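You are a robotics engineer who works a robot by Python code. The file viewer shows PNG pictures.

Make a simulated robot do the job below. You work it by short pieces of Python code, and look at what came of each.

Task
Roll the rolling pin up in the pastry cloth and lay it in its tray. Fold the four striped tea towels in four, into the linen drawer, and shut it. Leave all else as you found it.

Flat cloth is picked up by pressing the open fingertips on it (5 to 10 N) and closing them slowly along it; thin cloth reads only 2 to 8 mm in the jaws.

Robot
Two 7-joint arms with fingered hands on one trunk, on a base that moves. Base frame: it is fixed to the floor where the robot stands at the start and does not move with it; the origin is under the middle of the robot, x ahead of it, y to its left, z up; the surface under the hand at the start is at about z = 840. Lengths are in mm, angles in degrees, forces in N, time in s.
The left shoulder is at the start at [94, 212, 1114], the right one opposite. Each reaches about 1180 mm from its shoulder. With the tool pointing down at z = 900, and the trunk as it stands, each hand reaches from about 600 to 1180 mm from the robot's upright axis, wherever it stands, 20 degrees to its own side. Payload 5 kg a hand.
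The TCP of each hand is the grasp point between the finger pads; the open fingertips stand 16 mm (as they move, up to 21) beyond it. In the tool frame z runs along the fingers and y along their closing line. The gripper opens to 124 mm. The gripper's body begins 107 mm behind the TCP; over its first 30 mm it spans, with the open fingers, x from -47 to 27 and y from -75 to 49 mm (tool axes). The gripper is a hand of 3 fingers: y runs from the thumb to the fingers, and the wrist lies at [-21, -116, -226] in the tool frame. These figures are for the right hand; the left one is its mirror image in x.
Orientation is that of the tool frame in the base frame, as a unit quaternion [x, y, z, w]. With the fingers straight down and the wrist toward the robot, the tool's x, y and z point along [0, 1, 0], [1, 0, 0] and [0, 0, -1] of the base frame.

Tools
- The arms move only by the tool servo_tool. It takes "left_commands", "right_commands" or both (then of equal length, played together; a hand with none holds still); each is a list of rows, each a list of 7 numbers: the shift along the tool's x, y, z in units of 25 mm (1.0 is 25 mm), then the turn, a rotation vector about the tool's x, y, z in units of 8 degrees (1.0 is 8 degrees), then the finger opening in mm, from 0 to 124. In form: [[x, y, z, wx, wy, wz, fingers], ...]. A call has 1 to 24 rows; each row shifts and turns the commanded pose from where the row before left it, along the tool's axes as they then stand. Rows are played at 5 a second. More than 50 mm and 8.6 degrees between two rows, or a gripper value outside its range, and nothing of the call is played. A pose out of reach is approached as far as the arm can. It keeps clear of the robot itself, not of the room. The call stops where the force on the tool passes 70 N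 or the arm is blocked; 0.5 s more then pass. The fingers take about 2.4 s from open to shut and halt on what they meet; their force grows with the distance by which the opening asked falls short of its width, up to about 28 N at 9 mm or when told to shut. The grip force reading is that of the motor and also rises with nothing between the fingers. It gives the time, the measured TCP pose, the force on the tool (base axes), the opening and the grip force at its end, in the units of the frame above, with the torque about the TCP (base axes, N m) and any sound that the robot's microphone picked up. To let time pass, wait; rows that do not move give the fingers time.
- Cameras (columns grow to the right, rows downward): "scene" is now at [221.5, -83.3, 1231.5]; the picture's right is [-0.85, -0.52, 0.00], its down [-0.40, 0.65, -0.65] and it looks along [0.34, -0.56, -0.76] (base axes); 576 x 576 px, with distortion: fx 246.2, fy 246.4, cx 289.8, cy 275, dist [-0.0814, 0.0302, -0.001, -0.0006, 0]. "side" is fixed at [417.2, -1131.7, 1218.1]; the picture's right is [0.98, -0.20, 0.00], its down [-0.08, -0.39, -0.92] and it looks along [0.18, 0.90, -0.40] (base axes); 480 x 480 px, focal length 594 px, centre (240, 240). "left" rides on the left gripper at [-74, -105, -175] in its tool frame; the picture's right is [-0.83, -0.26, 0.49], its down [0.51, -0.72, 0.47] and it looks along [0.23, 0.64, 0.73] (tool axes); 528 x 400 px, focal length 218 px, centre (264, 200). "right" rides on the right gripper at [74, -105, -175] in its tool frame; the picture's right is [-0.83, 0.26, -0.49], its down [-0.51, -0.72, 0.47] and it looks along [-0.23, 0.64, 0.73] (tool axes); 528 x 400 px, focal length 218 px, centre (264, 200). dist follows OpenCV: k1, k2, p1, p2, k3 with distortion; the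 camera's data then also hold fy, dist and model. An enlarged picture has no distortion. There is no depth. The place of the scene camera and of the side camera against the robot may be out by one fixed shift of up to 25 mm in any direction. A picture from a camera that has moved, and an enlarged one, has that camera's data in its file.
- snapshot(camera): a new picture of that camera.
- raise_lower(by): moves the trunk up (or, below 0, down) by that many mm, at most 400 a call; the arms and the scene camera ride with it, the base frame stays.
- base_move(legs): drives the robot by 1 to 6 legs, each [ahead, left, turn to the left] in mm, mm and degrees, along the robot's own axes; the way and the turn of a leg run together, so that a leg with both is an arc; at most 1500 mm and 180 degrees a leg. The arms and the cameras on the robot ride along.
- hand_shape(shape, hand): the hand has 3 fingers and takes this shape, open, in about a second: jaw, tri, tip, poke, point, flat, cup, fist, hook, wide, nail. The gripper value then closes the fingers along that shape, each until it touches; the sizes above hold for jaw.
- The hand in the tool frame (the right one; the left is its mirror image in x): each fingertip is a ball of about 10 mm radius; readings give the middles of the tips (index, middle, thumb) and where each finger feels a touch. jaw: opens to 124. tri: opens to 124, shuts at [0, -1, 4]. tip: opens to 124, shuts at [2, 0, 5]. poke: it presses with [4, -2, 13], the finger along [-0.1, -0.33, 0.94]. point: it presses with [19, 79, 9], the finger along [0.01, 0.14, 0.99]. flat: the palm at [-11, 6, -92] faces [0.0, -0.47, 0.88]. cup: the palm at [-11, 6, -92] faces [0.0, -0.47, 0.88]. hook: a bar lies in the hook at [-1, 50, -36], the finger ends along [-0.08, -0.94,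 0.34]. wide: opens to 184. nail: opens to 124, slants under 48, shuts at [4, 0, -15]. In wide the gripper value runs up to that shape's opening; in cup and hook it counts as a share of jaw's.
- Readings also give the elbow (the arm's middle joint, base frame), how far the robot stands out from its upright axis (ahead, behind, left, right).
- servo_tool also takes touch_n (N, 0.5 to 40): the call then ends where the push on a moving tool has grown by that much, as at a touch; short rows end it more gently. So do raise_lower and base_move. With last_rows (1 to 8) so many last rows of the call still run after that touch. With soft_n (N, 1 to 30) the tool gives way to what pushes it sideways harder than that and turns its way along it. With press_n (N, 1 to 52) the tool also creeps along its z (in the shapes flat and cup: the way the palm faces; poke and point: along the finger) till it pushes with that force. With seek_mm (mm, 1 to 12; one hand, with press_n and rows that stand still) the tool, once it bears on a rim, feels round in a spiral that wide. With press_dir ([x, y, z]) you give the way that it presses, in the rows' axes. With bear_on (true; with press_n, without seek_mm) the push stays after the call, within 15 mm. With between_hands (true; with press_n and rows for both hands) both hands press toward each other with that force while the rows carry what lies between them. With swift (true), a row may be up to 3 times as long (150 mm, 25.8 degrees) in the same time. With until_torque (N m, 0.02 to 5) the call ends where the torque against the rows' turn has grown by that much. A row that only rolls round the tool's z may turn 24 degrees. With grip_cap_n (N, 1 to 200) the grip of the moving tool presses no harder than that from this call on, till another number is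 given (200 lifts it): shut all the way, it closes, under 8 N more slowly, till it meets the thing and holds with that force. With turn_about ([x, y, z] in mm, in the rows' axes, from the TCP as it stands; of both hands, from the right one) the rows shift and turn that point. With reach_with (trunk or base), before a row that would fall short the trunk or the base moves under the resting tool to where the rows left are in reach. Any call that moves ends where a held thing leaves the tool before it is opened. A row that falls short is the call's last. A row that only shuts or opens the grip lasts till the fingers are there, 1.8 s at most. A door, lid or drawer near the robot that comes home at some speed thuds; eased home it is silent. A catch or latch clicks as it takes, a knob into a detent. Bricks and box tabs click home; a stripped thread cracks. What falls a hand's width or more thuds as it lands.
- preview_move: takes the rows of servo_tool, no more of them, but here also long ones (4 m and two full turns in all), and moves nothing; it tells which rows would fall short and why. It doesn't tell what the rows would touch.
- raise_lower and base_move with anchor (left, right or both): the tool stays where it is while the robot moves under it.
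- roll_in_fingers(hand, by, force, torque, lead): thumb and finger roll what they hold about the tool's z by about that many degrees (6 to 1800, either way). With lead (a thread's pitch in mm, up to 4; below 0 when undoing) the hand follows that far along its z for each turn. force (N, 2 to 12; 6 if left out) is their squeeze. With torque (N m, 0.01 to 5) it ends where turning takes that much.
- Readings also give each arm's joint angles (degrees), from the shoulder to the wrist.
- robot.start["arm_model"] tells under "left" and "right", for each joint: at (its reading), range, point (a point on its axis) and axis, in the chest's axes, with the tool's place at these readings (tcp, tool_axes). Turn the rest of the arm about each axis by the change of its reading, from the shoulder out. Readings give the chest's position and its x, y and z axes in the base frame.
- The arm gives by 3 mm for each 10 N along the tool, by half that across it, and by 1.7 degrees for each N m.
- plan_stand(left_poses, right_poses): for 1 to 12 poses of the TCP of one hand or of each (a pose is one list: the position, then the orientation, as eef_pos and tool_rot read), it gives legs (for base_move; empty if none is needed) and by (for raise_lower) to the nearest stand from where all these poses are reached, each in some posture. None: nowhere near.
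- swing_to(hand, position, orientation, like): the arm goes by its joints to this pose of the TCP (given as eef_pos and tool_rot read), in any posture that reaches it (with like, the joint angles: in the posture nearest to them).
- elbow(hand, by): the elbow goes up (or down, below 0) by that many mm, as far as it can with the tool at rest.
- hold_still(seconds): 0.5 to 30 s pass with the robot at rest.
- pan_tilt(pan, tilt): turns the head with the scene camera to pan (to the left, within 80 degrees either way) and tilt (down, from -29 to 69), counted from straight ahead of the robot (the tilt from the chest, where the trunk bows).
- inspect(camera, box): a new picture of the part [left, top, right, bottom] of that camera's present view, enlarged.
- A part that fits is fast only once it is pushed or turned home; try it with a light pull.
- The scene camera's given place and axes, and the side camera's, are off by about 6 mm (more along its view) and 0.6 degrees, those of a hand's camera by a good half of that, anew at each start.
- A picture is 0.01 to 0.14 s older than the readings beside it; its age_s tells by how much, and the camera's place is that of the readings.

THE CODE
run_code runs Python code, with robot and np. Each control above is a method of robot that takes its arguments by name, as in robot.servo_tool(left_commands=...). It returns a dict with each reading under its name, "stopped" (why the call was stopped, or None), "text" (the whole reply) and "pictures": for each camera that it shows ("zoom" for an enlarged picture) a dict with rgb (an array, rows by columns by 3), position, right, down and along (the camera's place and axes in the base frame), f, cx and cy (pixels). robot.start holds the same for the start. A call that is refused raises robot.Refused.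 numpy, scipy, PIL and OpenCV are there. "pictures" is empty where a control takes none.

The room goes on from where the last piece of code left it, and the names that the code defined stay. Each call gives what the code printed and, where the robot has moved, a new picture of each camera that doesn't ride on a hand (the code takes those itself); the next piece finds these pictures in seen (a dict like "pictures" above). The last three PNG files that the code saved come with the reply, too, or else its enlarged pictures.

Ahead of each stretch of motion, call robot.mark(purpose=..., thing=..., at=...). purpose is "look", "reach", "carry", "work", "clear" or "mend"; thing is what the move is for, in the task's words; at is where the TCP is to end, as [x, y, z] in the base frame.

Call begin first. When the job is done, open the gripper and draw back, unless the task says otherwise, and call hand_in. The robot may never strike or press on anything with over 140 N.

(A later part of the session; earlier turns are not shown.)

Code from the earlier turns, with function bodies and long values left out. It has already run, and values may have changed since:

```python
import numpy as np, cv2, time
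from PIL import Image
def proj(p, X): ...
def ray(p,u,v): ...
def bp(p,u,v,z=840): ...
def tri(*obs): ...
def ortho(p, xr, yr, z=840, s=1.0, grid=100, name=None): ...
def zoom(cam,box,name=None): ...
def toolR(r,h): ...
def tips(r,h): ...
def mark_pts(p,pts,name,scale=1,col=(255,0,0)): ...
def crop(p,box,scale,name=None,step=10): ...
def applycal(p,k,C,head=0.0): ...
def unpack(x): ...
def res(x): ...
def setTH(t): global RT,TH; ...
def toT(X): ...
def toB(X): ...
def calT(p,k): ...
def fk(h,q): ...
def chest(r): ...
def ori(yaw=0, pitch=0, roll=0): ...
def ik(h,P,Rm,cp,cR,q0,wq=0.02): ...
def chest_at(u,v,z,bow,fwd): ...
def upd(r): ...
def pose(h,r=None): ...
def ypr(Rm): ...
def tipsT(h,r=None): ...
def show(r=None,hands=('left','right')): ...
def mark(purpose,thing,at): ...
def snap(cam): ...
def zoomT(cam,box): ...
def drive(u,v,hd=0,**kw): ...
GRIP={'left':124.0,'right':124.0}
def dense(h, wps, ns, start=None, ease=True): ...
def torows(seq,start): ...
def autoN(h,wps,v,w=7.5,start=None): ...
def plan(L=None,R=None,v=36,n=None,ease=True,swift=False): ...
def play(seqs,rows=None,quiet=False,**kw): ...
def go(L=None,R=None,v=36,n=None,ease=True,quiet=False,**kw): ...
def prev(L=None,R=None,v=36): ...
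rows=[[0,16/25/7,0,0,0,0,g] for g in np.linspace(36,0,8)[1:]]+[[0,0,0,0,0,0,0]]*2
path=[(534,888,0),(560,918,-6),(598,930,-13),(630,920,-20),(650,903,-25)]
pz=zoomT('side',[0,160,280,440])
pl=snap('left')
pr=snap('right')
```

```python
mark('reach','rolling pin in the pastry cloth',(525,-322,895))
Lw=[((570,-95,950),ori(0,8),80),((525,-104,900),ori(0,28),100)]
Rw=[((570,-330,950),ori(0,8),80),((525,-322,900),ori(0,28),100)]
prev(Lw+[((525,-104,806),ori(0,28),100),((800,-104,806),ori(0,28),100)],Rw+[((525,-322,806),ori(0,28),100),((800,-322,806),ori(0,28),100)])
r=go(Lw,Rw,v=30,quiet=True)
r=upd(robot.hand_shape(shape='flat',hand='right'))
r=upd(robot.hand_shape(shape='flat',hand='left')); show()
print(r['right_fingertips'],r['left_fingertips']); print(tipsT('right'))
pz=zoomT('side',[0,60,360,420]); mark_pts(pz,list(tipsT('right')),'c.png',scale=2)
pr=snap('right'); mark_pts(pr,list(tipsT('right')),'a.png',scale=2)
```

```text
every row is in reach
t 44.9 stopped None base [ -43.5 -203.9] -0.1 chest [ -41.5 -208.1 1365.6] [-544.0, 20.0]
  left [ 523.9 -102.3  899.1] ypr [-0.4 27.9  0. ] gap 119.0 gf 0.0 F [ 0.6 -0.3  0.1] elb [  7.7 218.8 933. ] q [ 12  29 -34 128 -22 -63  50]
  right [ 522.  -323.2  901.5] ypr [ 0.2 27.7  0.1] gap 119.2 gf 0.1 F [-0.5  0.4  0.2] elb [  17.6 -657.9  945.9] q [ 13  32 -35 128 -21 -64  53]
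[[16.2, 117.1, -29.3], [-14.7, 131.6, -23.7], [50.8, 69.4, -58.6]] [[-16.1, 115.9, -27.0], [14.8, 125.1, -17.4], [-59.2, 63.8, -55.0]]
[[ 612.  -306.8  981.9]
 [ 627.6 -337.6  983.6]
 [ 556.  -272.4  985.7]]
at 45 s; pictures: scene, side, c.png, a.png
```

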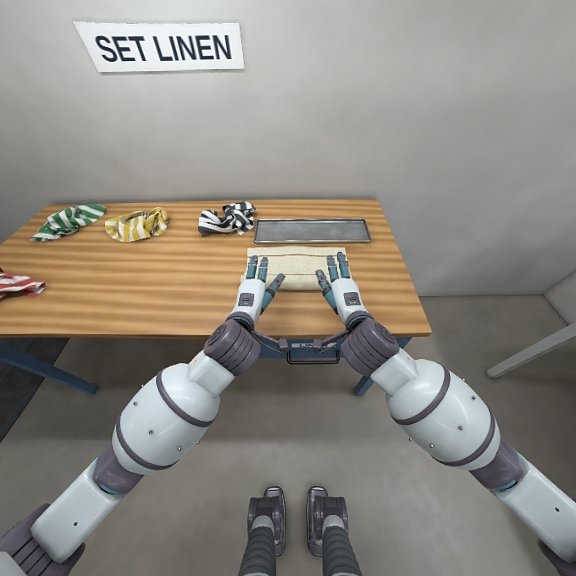

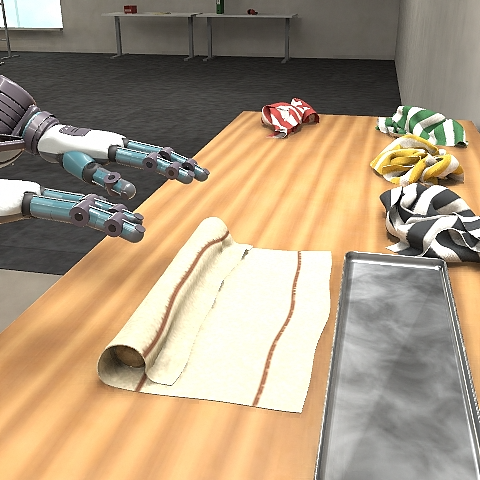

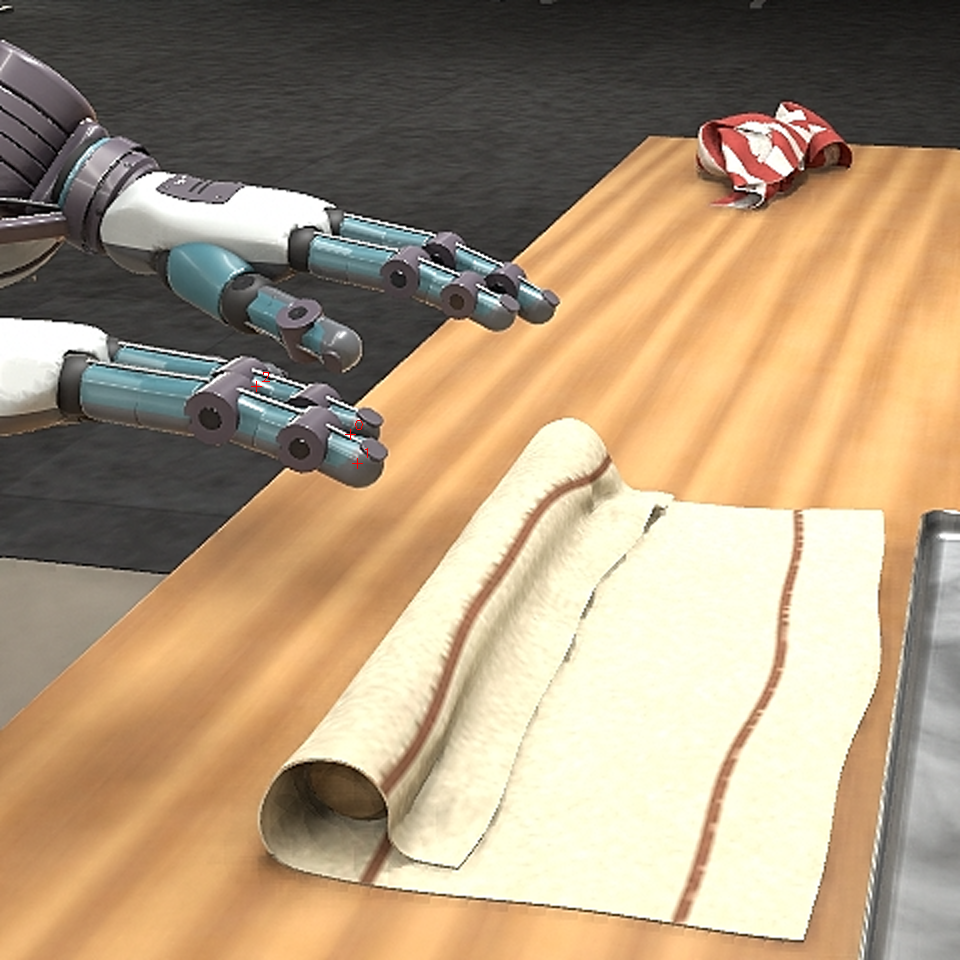

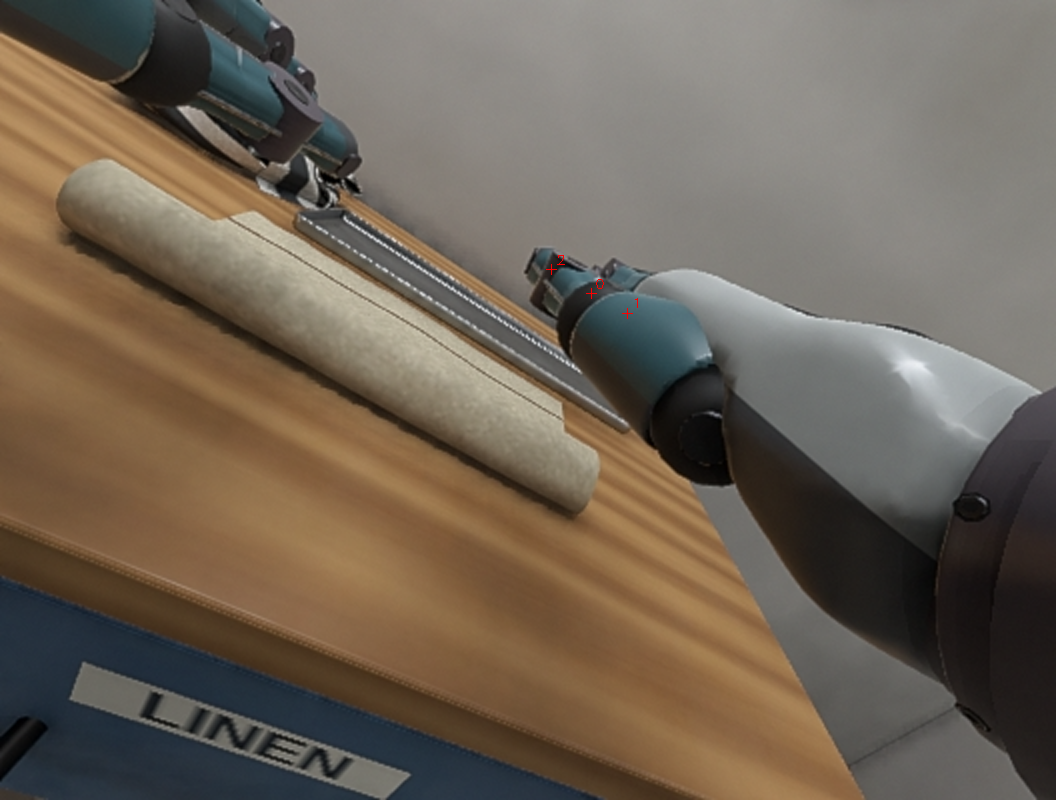

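```python
GRIP['left']=GRIP['right']=124.0
def rowsW(h,d,n,g=None):
    # n equal rows moving by world(T) vector d
    p,Rm=pose(h); s=Rm.T@np.array(d,float)/n/25
    return [[float(s[0]),float(s[1]),float(s[2]),0,0,0,GRIP[h] if g is None else g]]*n
mark('reach','rolling pin in the pastry cloth',(538,-322,820))
r=go([((538,-104,830),ori(0,30),124),((538,-104,820),ori(0,30),124)],[((538,-322,830),ori(0,30),124),((538,-322,820),ori(0,30),124)],n=[4,1])
print(tipsT('left'),tipsT('right'))
r=upd(robot.servo_tool(left_commands=rowsW('left',(0,0,0),3),right_commands=rowsW('right',(0,0,0),3),press_n=4)); show()
pz=zoomT('side',[40,200,300,440]); mark_pts(pz,[],'c.png',scale=2)
```

```text
t 47.1 stopped None base [ -43.5 -203.9] -0.1 chest [ -41.2 -208.1 1365.5] [-544.0, 20.0]
  left [ 540.  -104.3  820. ] ypr [ 0.  29.9  0.2] gap 119.0 gf 0.0 F [ 0.1 -0.3 -0.7] elb [-12.9 196.7 922.9] q [  9  27 -34 118 -31 -52  56]
  right [ 540.1 -322.9  818.6] ypr [ 0.1 29.9 -0.1] gap 119.2 gf 0.1 F [ 0.2 -0.  -0.1] elb [  -5.1 -637.7  932.6] q [ 10  29 -36 118 -30 -52  59]
    left joints allow a turn about the tool's z of [310.0, -50.0]
    right joints allow a turn about the tool's z of [50.0, -310.0]
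[[ 626.6 -120.   904.4]
 [ 641.1  -88.7  905.6]
 [ 570.8 -156.9  904.4]] [[ 628.7 -306.6  904.4]
 [ 642.4 -337.3  904.8]
 [ 571.  -271.9  903.9]]
t 48.1 stopped None base [ -43.5 -203.9] -0.1 chest [ -41.3 -208.1 1365.5] [-544.0, 20.0]
  left [ 539.4 -104.1  815.3] ypr [ 0.  29.9  0.2] gap 119.0 gf 0.1 F [ 0.3 -0.4 -1.5] elb [-13.6 196.5 922.5] q [  9  26 -34 117 -31 -52  57]
  right [ 540.5 -324.4  814.4] ypr [ 0.2 30.1 -0.1] gap 119.2 gf 0.0 F [ 0.2 -0.  -0.1] elb [  -6.2 -634.1  932.6] q [ 10  29 -36 117 -31 -51  60]
    left_mean force [-0.15, 0.15, -0.01]
    right_mean force [0.01, 0.12, -0.03]
    left joints allow a turn about the tool's z of [310.0, -50.0]
    right joints allow a turn about the tool's z of [50.0, -310.0]
at 48 s; pictures: scene, side, c.png
```

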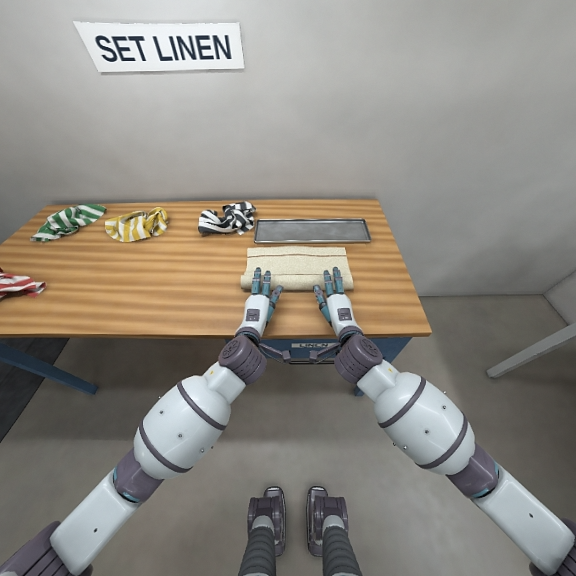

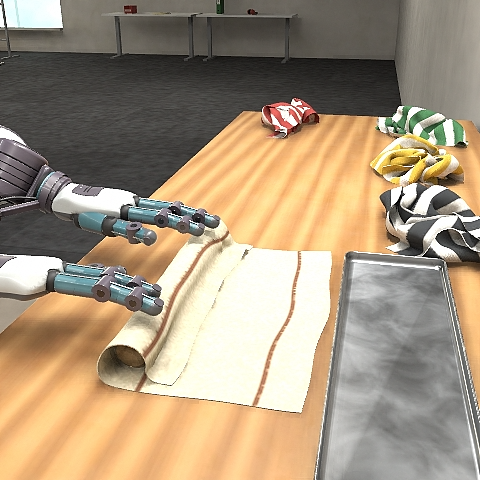

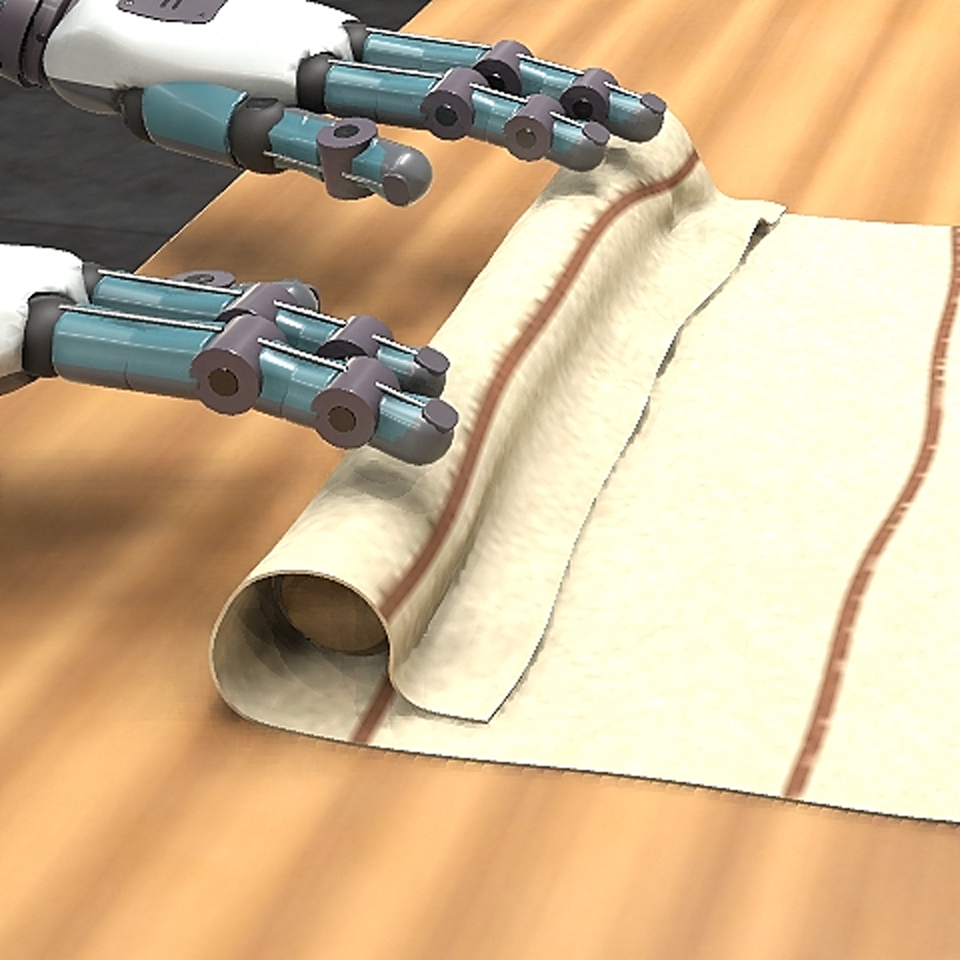

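```python
mark('work','rolling pin in the pastry cloth',(640,-323,812))
r=upd(robot.servo_tool(left_commands=rowsW('left',(0,0,-1.5),1)+rowsW('left',(0,0,0),2)+rowsW('left',(100,0,0),10),right_commands=rowsW('right',(0,0,-1),1)+rowsW('right',(0,0,0),2)+rowsW('right',(100,0,0),10),press_n=4)); show()
pz=zoomT('side',[80,200,340,440]); mark_pts(pz,[],'c.png',scale=2)
p=zoomT('scene',[220,220,380,340]); mark_pts(p,[],'a.png',scale=1.5)
```

```text
t 51.2 stopped None base [ -43.4 -204. ] -0.1 chest [ -43.5 -207.5 1365.2] [-544.0, 20.0]
  left [ 639.9 -105.9  809.1] ypr [ 0.2 30.6 -0.6] gap 119.0 gf 0.0 F [-0.2 -3.4 11.5] elb [ 60.1 170.9 920.9] q [ 18  23 -34 105 -26 -46  54]
  right [ 641.1 -321.1  809.4] ypr [-0.3 30.8  0.8] gap 0.0 gf 0.0 F [ 1.5  4.1 10.5] elb [  69.3 -604.5  928.1] q [ 19  25 -35 105 -26 -46  57]
    left_touch [None, None, [-48.3, 61.3, -53.3]]
    right_touch [None, None, [49.6, 59.1, -51.2]]
    left joints allow a turn about the tool's z of [100.0, -90.0]
    right joints allow a turn about the tool's z of [90.0, -100.0]
at 52 s; pictures: scene, side, c.png, a.png
```

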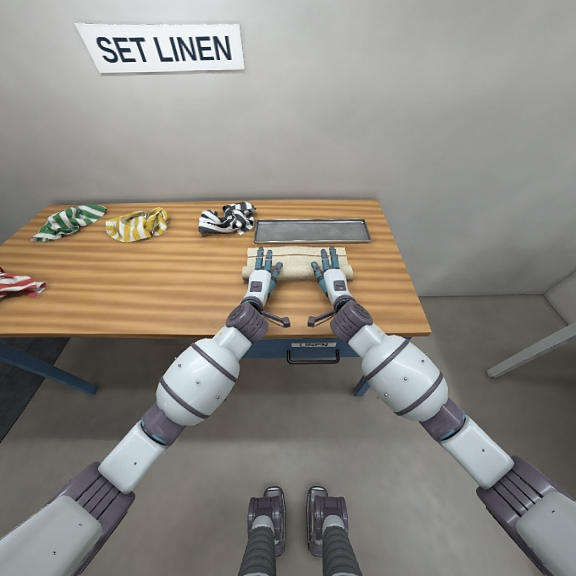

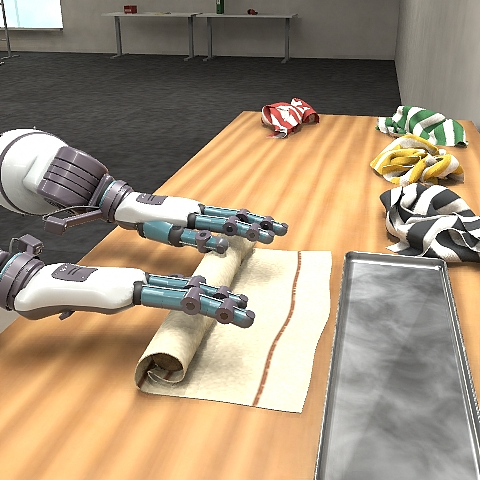

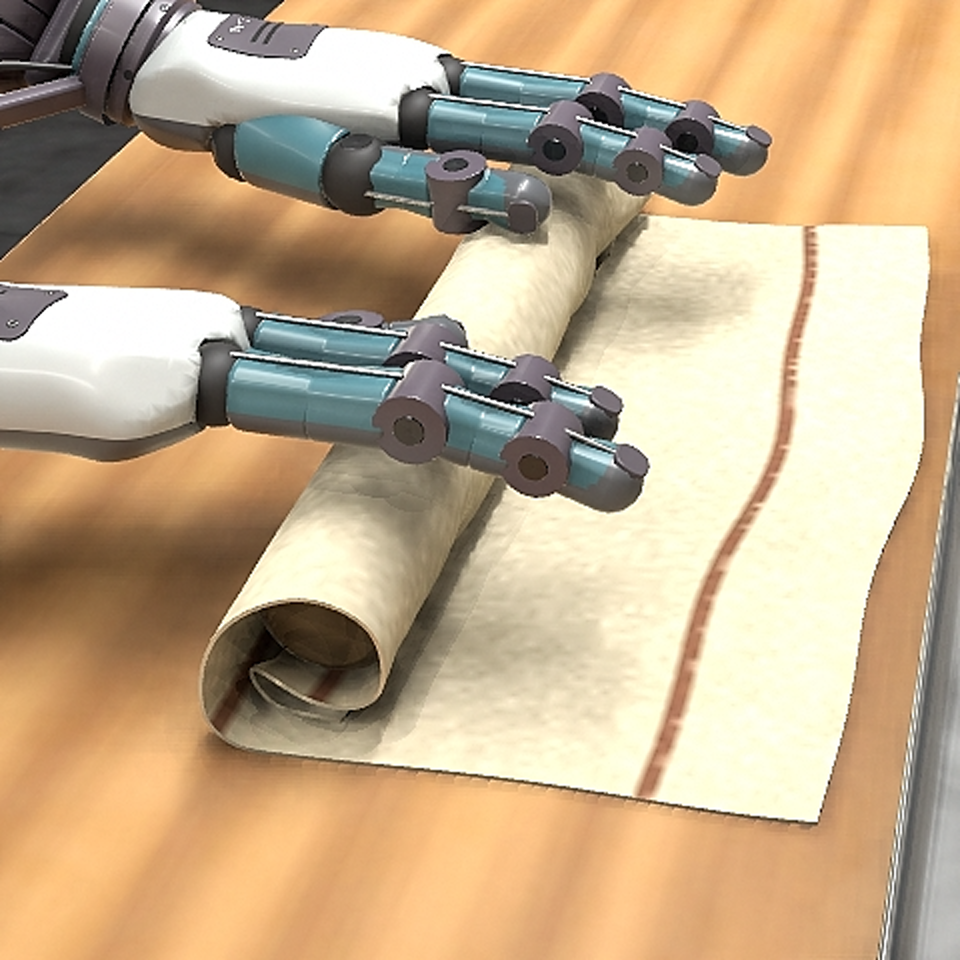

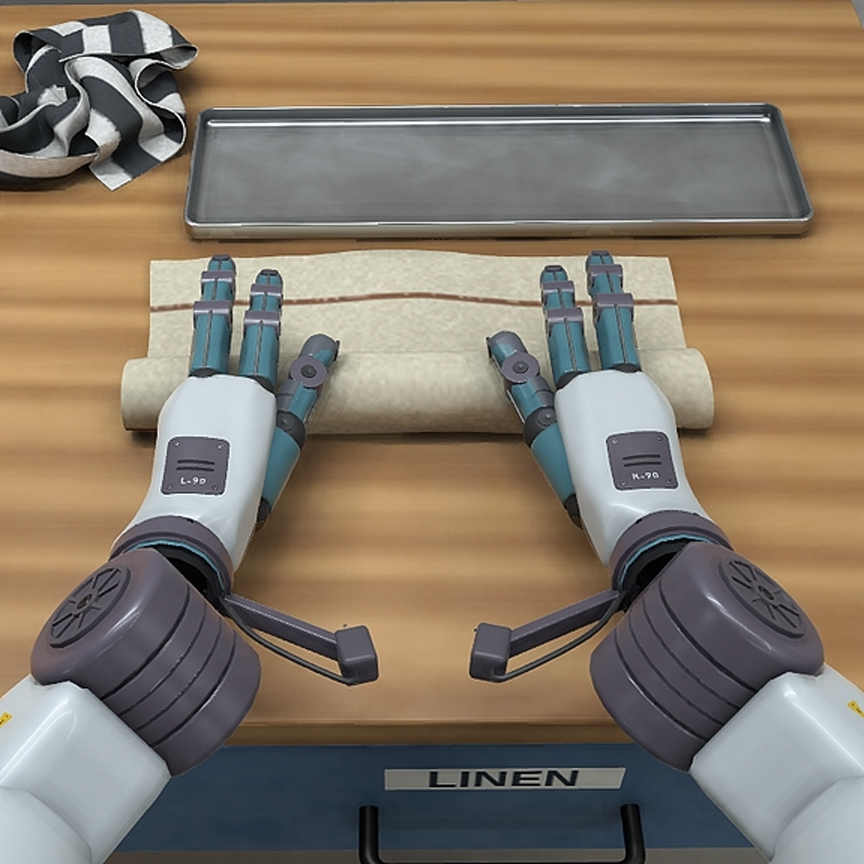

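```python
mark('work','rolling pin in the pastry cloth',(770,-323,818))
r=upd(robot.servo_tool(left_commands=rowsW('left',(130,0,9),13),right_commands=rowsW('right',(130,0,9),13),press_n=4)); show()
pz=zoomT('side',[120,200,380,440]); mark_pts(pz,[],'c.png',scale=2)
p=zoomT('scene',[220,200,380,320]); mark_pts(p,[],'a.png',scale=1.5)
```

```text
t 55.1 stopped None base [ -43.4 -204. ] -0.1 chest [ -42.6 -210.3 1364.3] [-544.0, 20.0]
  left [ 770.6 -104.6  815.2] ypr [ 0.3 29.4 -0.3] gap 119.0 gf 0.0 F [-0.8  2.1  5. ] elb [168.8 130.5 941.1] q [ 32  18 -33  88 -18 -42  50]
  right [ 770.4 -323.4  816.6] ypr [-0.1 29.8  0.6] gap 0.0 gf 0.1 F [-0.8 -1.1  7.8] elb [ 171.1 -565.6  948.3] q [ 33  20 -35  88 -18 -42  52]
    left joints allow a turn about the tool's z of [70.0, -180.0]
    right joints allow a turn about the tool's z of [180.0, -330.0]
at 56 s; pictures: scene, side, c.png, a.png
```

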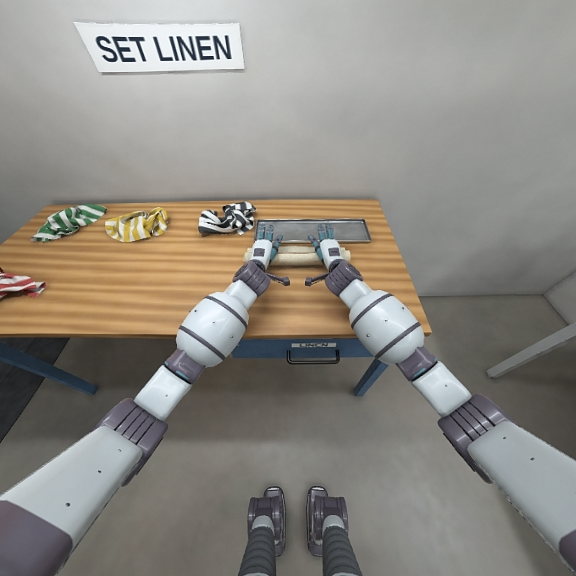

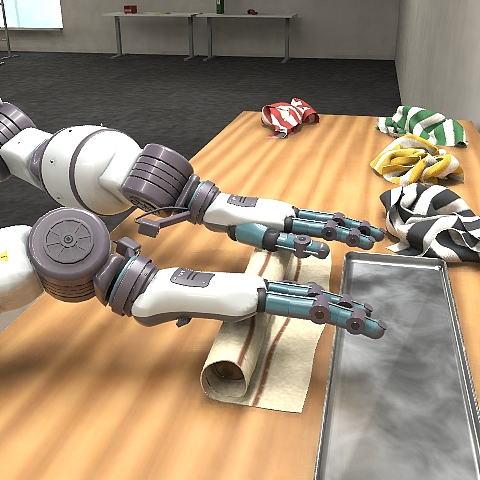

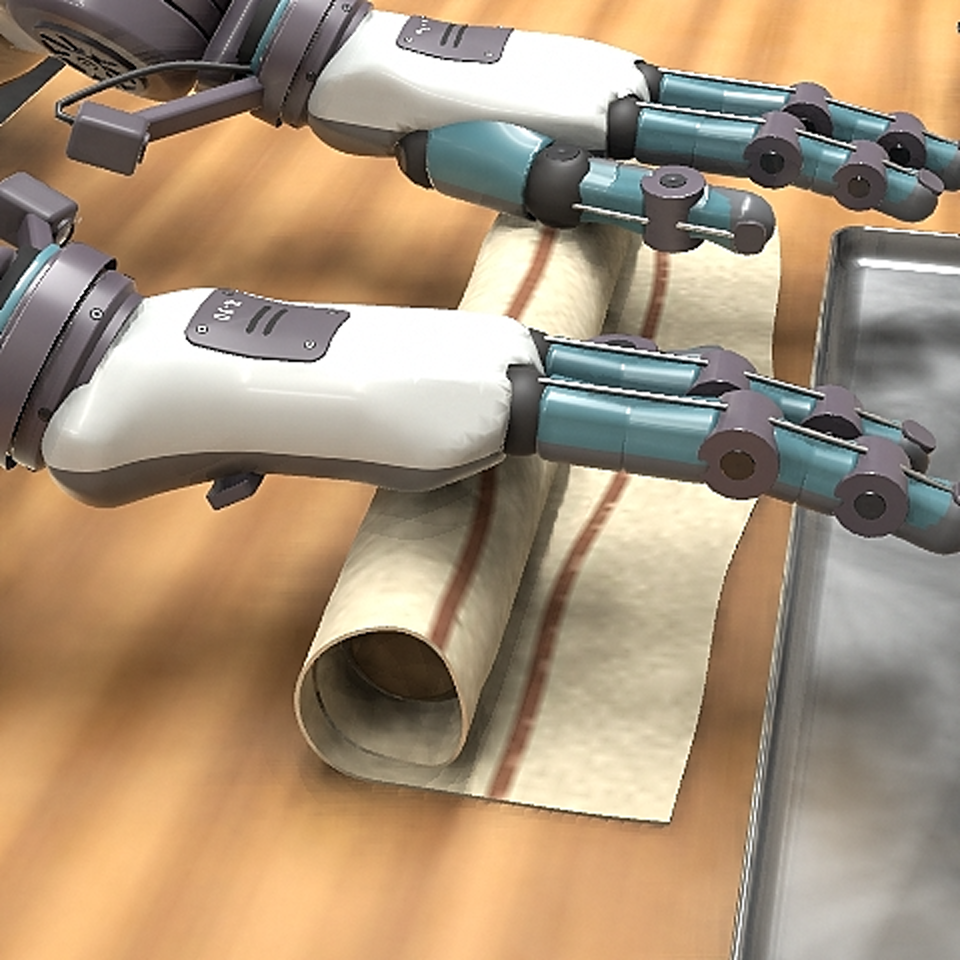

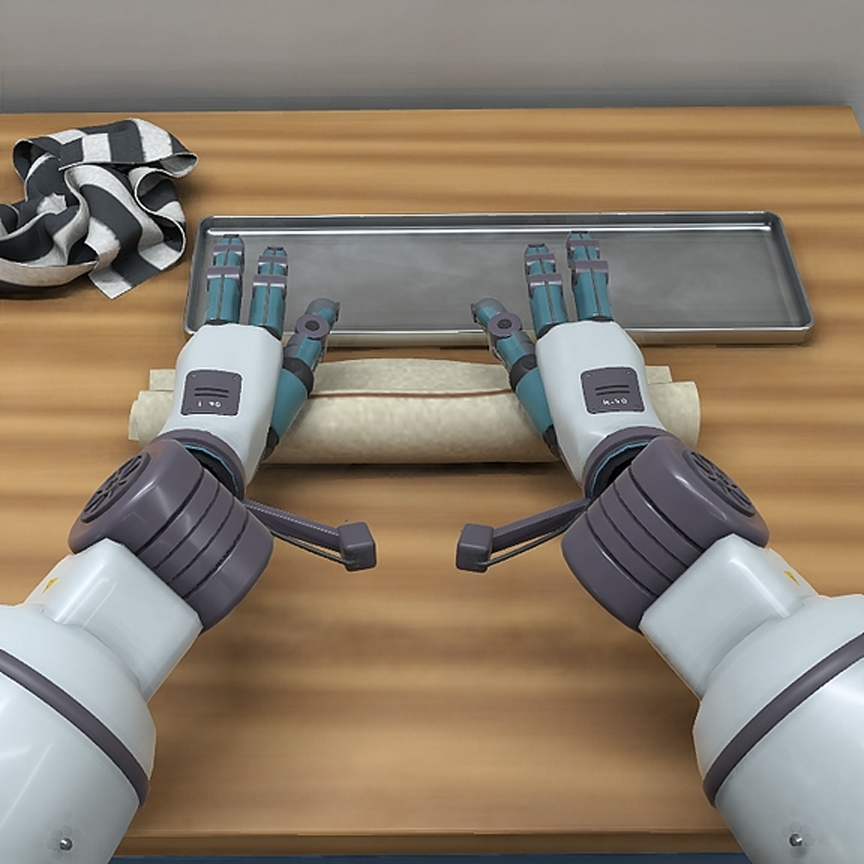

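```python
mark('work','rolling pin in the pastry cloth',(890,-323,812))
r=upd(robot.servo_tool(left_commands=rowsW('left',(118,0,-3),12),right_commands=rowsW('right',(118,0,-3),12),press_n=5)); show()
pz=zoomT('side',[160,200,420,440]); mark_pts(pz,[],'c.png',scale=2)
p=zoomT('scene',[220,180,380,300]); mark_pts(p,[],'a.png',scale=1.5)
```

```text
t 58.6 stopped None base [ -43.4 -203.9] -0.1 chest [ -42.3 -209.  1365.1] [-544.0, 20.0]
  left [ 889.  -102.2  813.4] ypr [ 0.3 29.7  0. ] gap 119.0 gf 0.1 F [0.5 0.1 1. ] elb [267.5  80.4 983.6] q [ 45  11 -33  65 -17 -33  48]
  right [ 890.1 -322.2  813.8] ypr [-0.1 29.7 -0. ] gap 0.0 gf 0.0 F [0.2 0.5 1.3] elb [ 269.3 -510.9  988.8] q [ 46  13 -34  66 -16 -33  49]
    left joints allow a turn about the tool's z of [50.0, -120.0]
    right joints allow a turn about the tool's z of [120.0, -50.0]
at 59 s; pictures: scene, side, c.png, a.png
```

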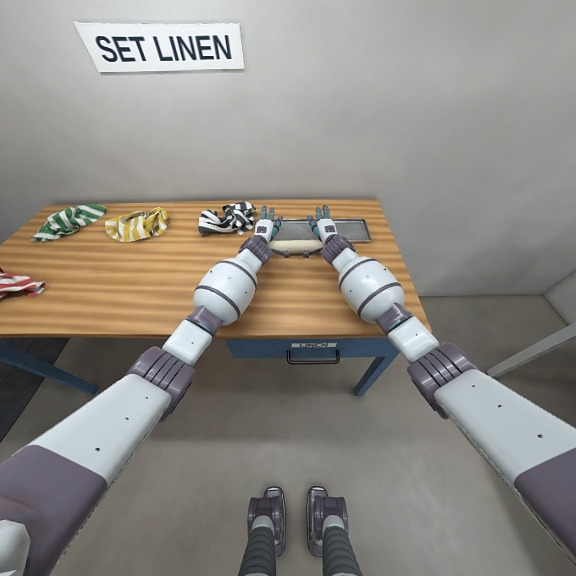

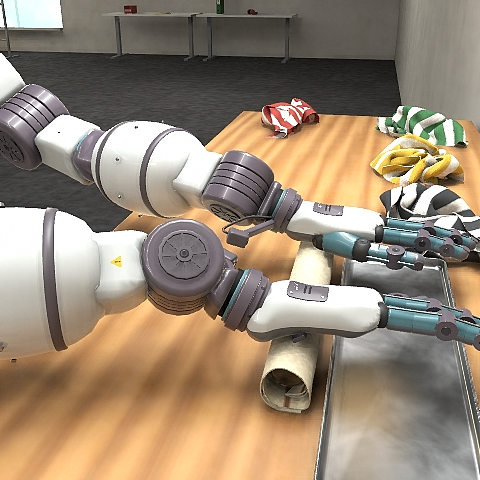

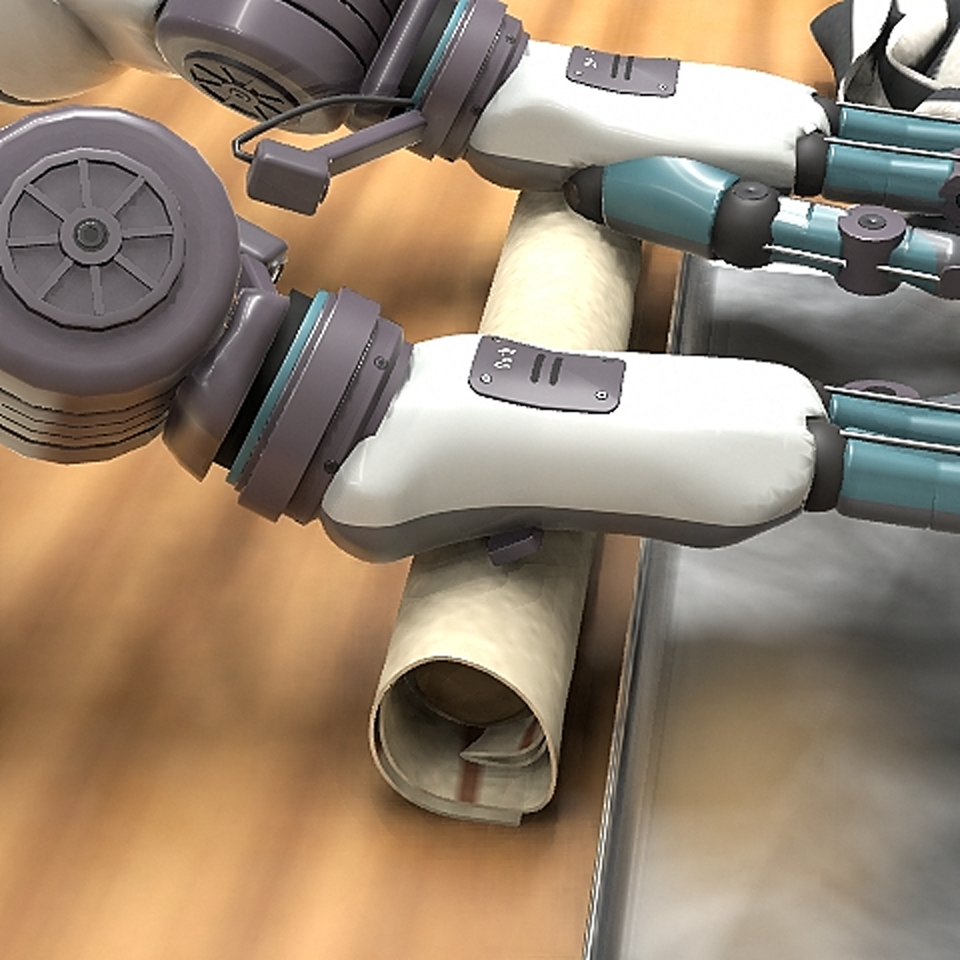

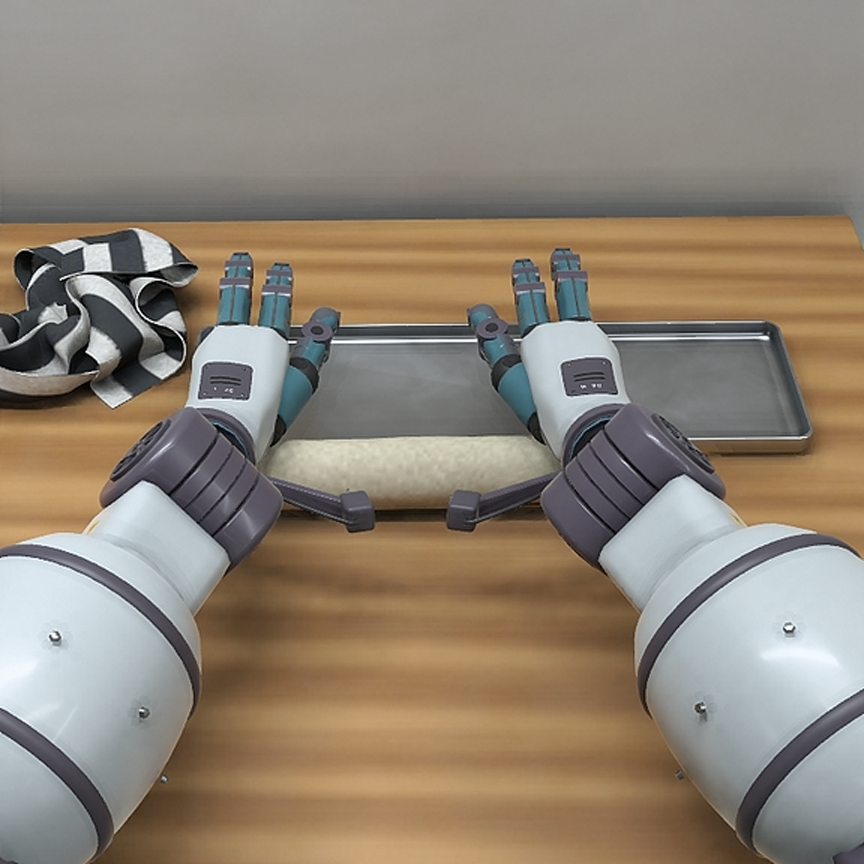

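```python
mark('clear','rolling pin in the pastry cloth',(792,-214,965))
Lw=[((884,-100,860),ori(0,29),124),((800,10,990),ori(-5,15),124),((690,130,1010),ori(-10,5),124)]
Rw=[((884,-322,860),ori(0,29),124),((830,-275,945),ori(0,16),124),((786,-213,955),ori(0,8),124)]
r=go(Lw,Rw,v=[22,42,42],quiet=True)
r=upd(robot.hand_shape(shape='jaw',hand='right')); show()
p=zoomT('scene',[220,190,380,310]); ortho(p,(680,1020),(-540,20),z=867,s=1.8,grid=50,name='a.png');
pr=snap('right'); ortho(pr,(680,1020),(-540,20),z=867,s=1.8,grid=50,name='b.png');
pz=zoomT('side',[160,200,420,440]); mark_pts(pz,[(792,-399,867),(792,-369,867)],'c.png',scale=2)
```

```text
t 63.3 stopped None base [ -43.5 -203.9] -0.1 chest [ -42.7 -208.9 1365.4] [-544.0, 20.0]
  left [ 689.4  129.6 1006.7] ypr [-10.1   5.1   0.3] gap 119.0 gf 0.1 F [-0.6  0.4  0.5] elb [ 177.3  353.6 1100.7] q [ 43  49 -26 104  45 -68  20]
  right [ 781.9 -214.2  952.6] ypr [0.3 8.4 0.1] gap 119.8 gf 0.1 F [-0.6 -1.1  0.1] elb [ 308.9 -495.8 1019.8] q [ 52  12 -39  88   6 -77  39]
at 63 s; pictures: scene, side, a.png, b.png, c.png
```

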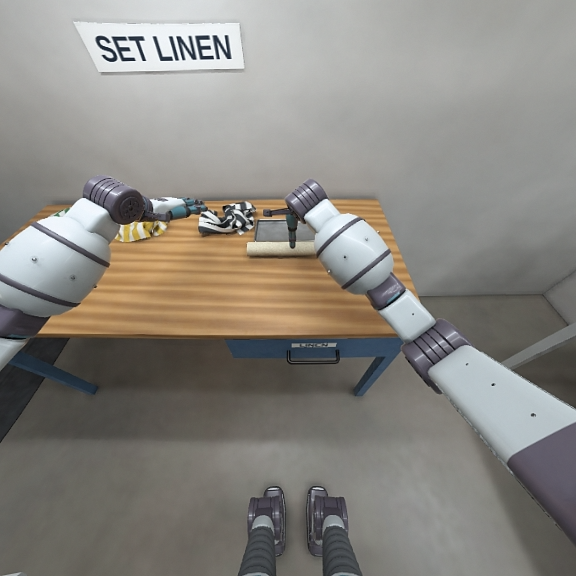

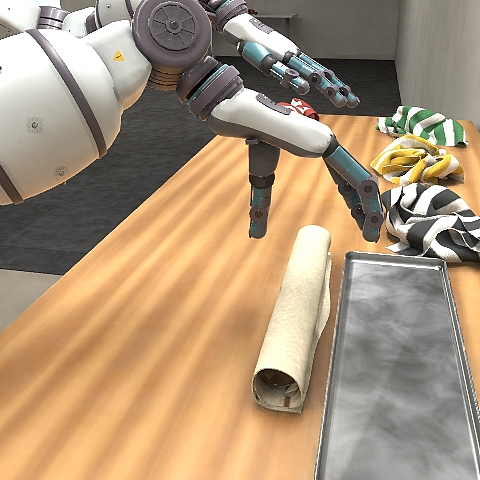

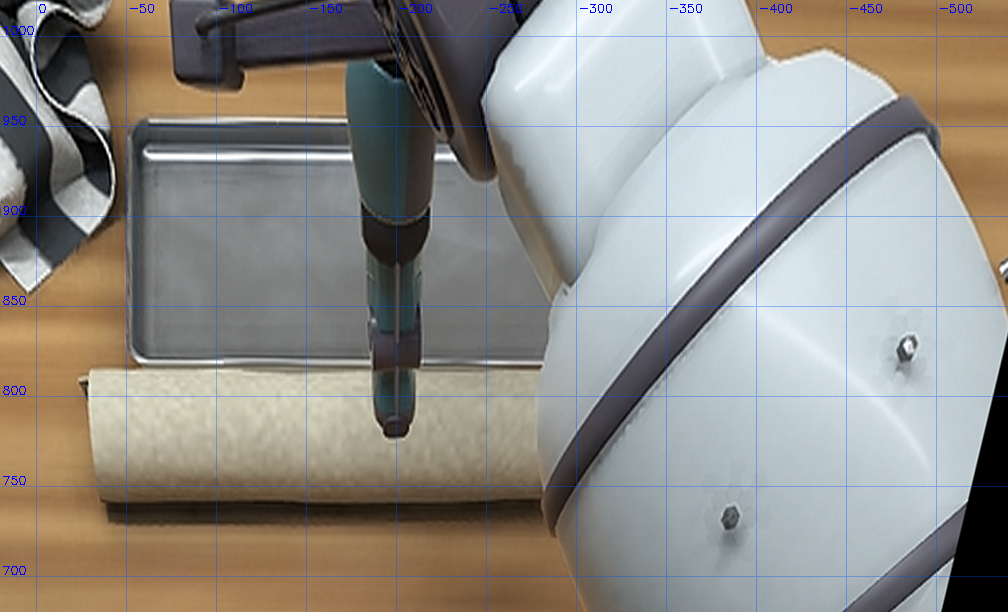

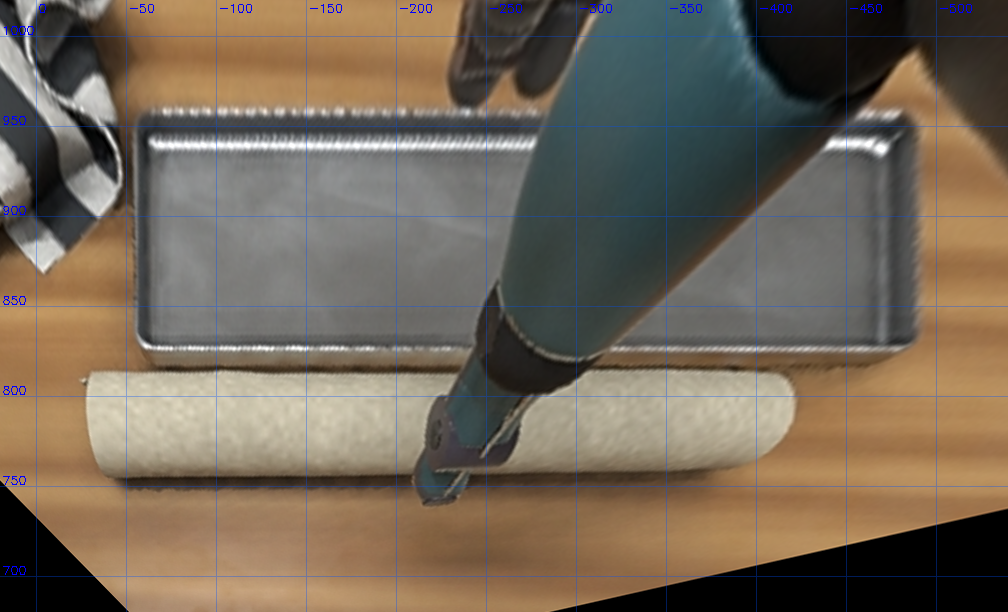

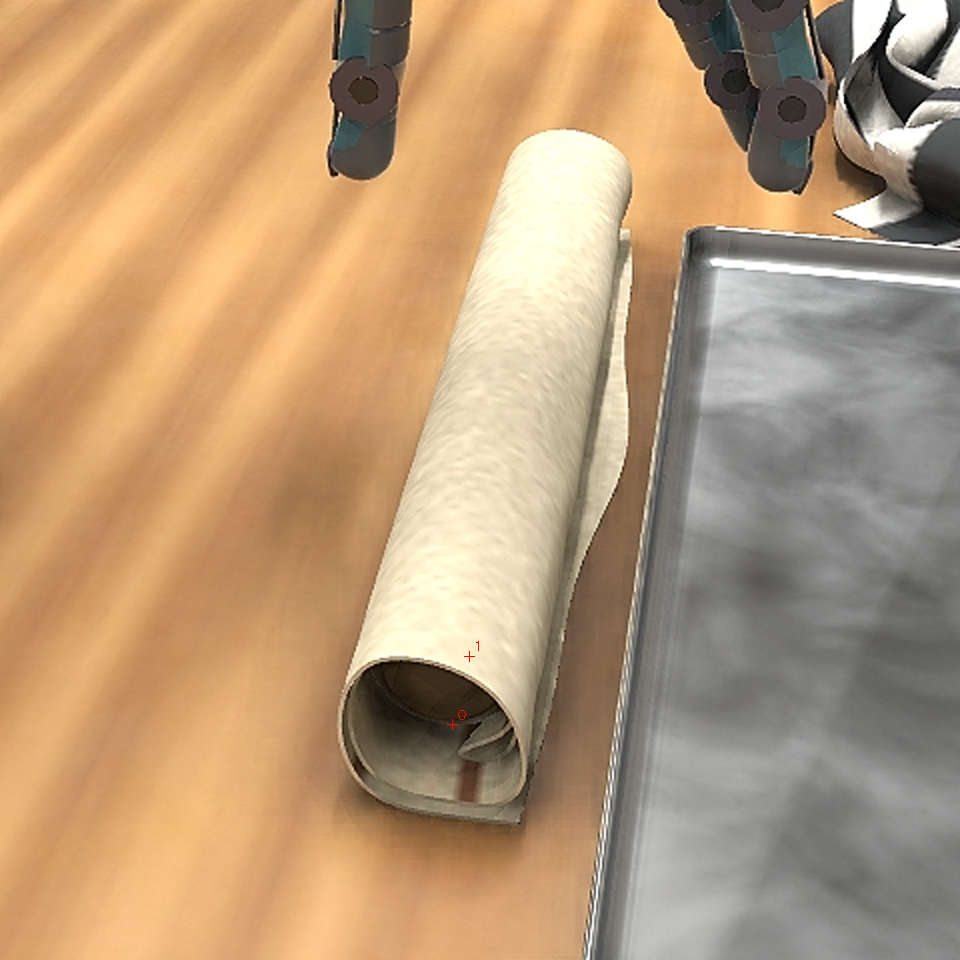

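```python
GRIP['right']=124.0
mark('reach','rolling pin in the pastry cloth',(786,-213,870))
r=go(R=[((785,-213,900),ori(0,12),84),((786,-213,870),ori(0,12),76),(None,None,42),(None,None,42)],n=[4,3,4,1])
pz=zoomT('side',[160,200,420,440]); mark_pts(pz,[],'c.png',scale=2)
```

```text
t 69.1 stopped None base [ -43.5 -203.9] -0.1 chest [ -42.3 -208.8 1365.6] [-544.0, 20.0]
  right [ 786.7 -214.   871.1] ypr [ 0.  11.9 -0.1] gap 43.8 gf 3.9 F [-1.1  1.4  2. ] elb [ 277.1 -495.3  993.3] q [ 47  12 -41  83   0 -65  42]
    left_mean force [0.08, 0.15, 0.02]
    right_mean force [-0.38, 0.26, 0.36]
    right joints allow a turn about the tool's z of [130.0, -150.0]
at 69 s; pictures: scene, side, c.png
```

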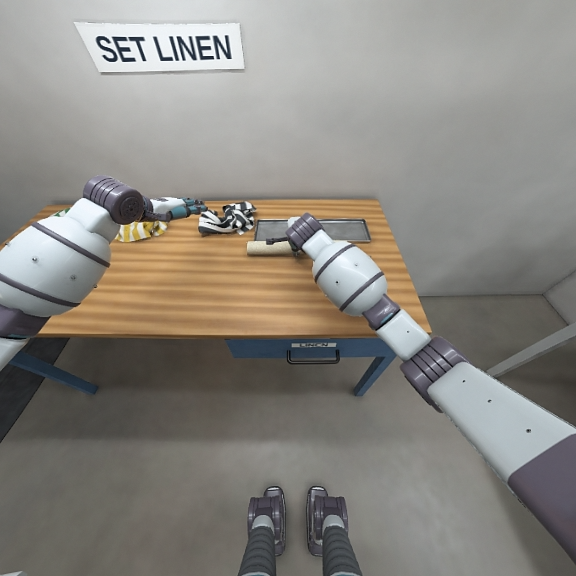

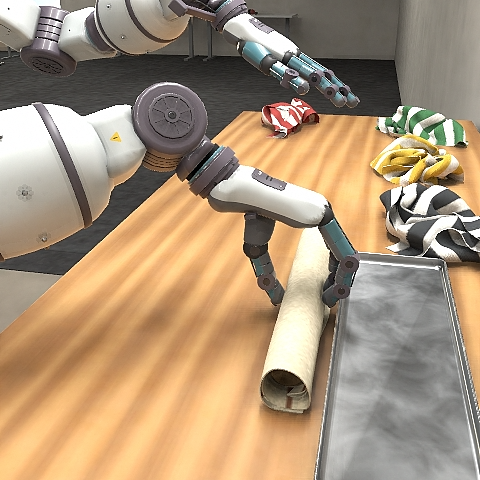

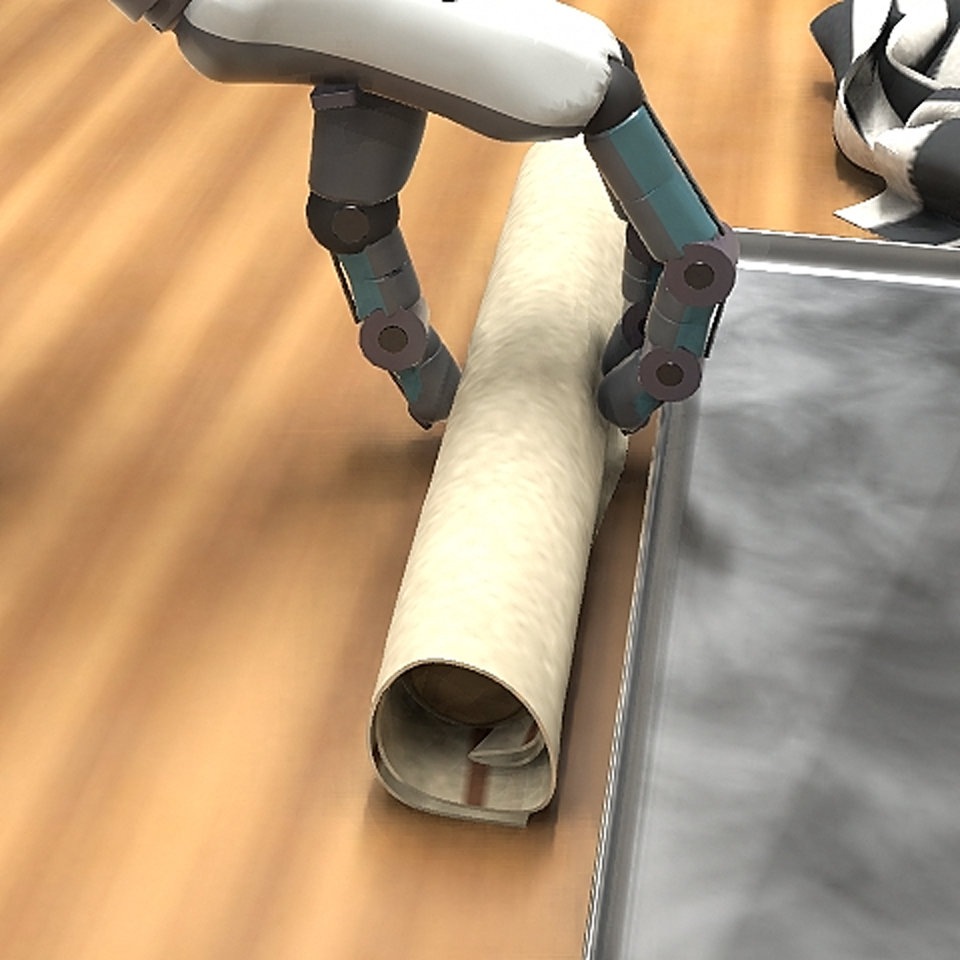

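```python
mark('carry','rolling pin in the pastry cloth',(940,-280,925))
r=go(R=[(None,None,32),(None,None,32)],n=[1,1])
if r['right_gripper_force']>15:
    r=go(R=[((790,-216,910),ori(0,10),32),((850,-250,955),ori(0,2),32),((925,-278,948),ori(0,-5),32),((940,-280,925),ori(0,-6),32)],v=[14,26,30,16])
pz=zoomT('side',[220,160,480,440]); mark_pts(pz,[],'c.png',scale=2)
pr=snap('right'); mark_pts(pr,[],'a.png',scale=2)
```

```text
t 70.2 stopped None base [ -43.5 -203.9] -0.1 chest [ -41.9 -208.8 1365.5] [-544.0, 20.0]
  right [ 786.5 -214.   870.8] ypr [ 0.1 11.9 -0.2] gap 39.7 gf 25.7 F [4.  0.4 1.1] elb [ 277.1 -495.3  993.3] q [ 47  12 -41  83   0 -65  42]
    left_mean force [0.08, -0.25, 0.05]
    right_mean force [-0.57, 1.31, 1.1]
    right joints allow a turn about the tool's z of [130.0, -150.0]
t 73.1 stopped None base [ -43.5 -203.9] -0.1 chest [ -40.4 -208.5 1366.5] [-544.0, 20.0]
  right [ 942.4 -280.1  922.9] ypr [ 0.1 -5.9  0.2] gap 38.7 gf 21.0 F [-4.6 -0.3 -2.9] elb [ 420.  -409.5 1177.6] q [ 75   1 -34  33  21 -62  19]
    right joints allow a turn about the tool's z of [30.0, -30.0]
at 74 s; pictures: scene, side, c.png, a.png
```

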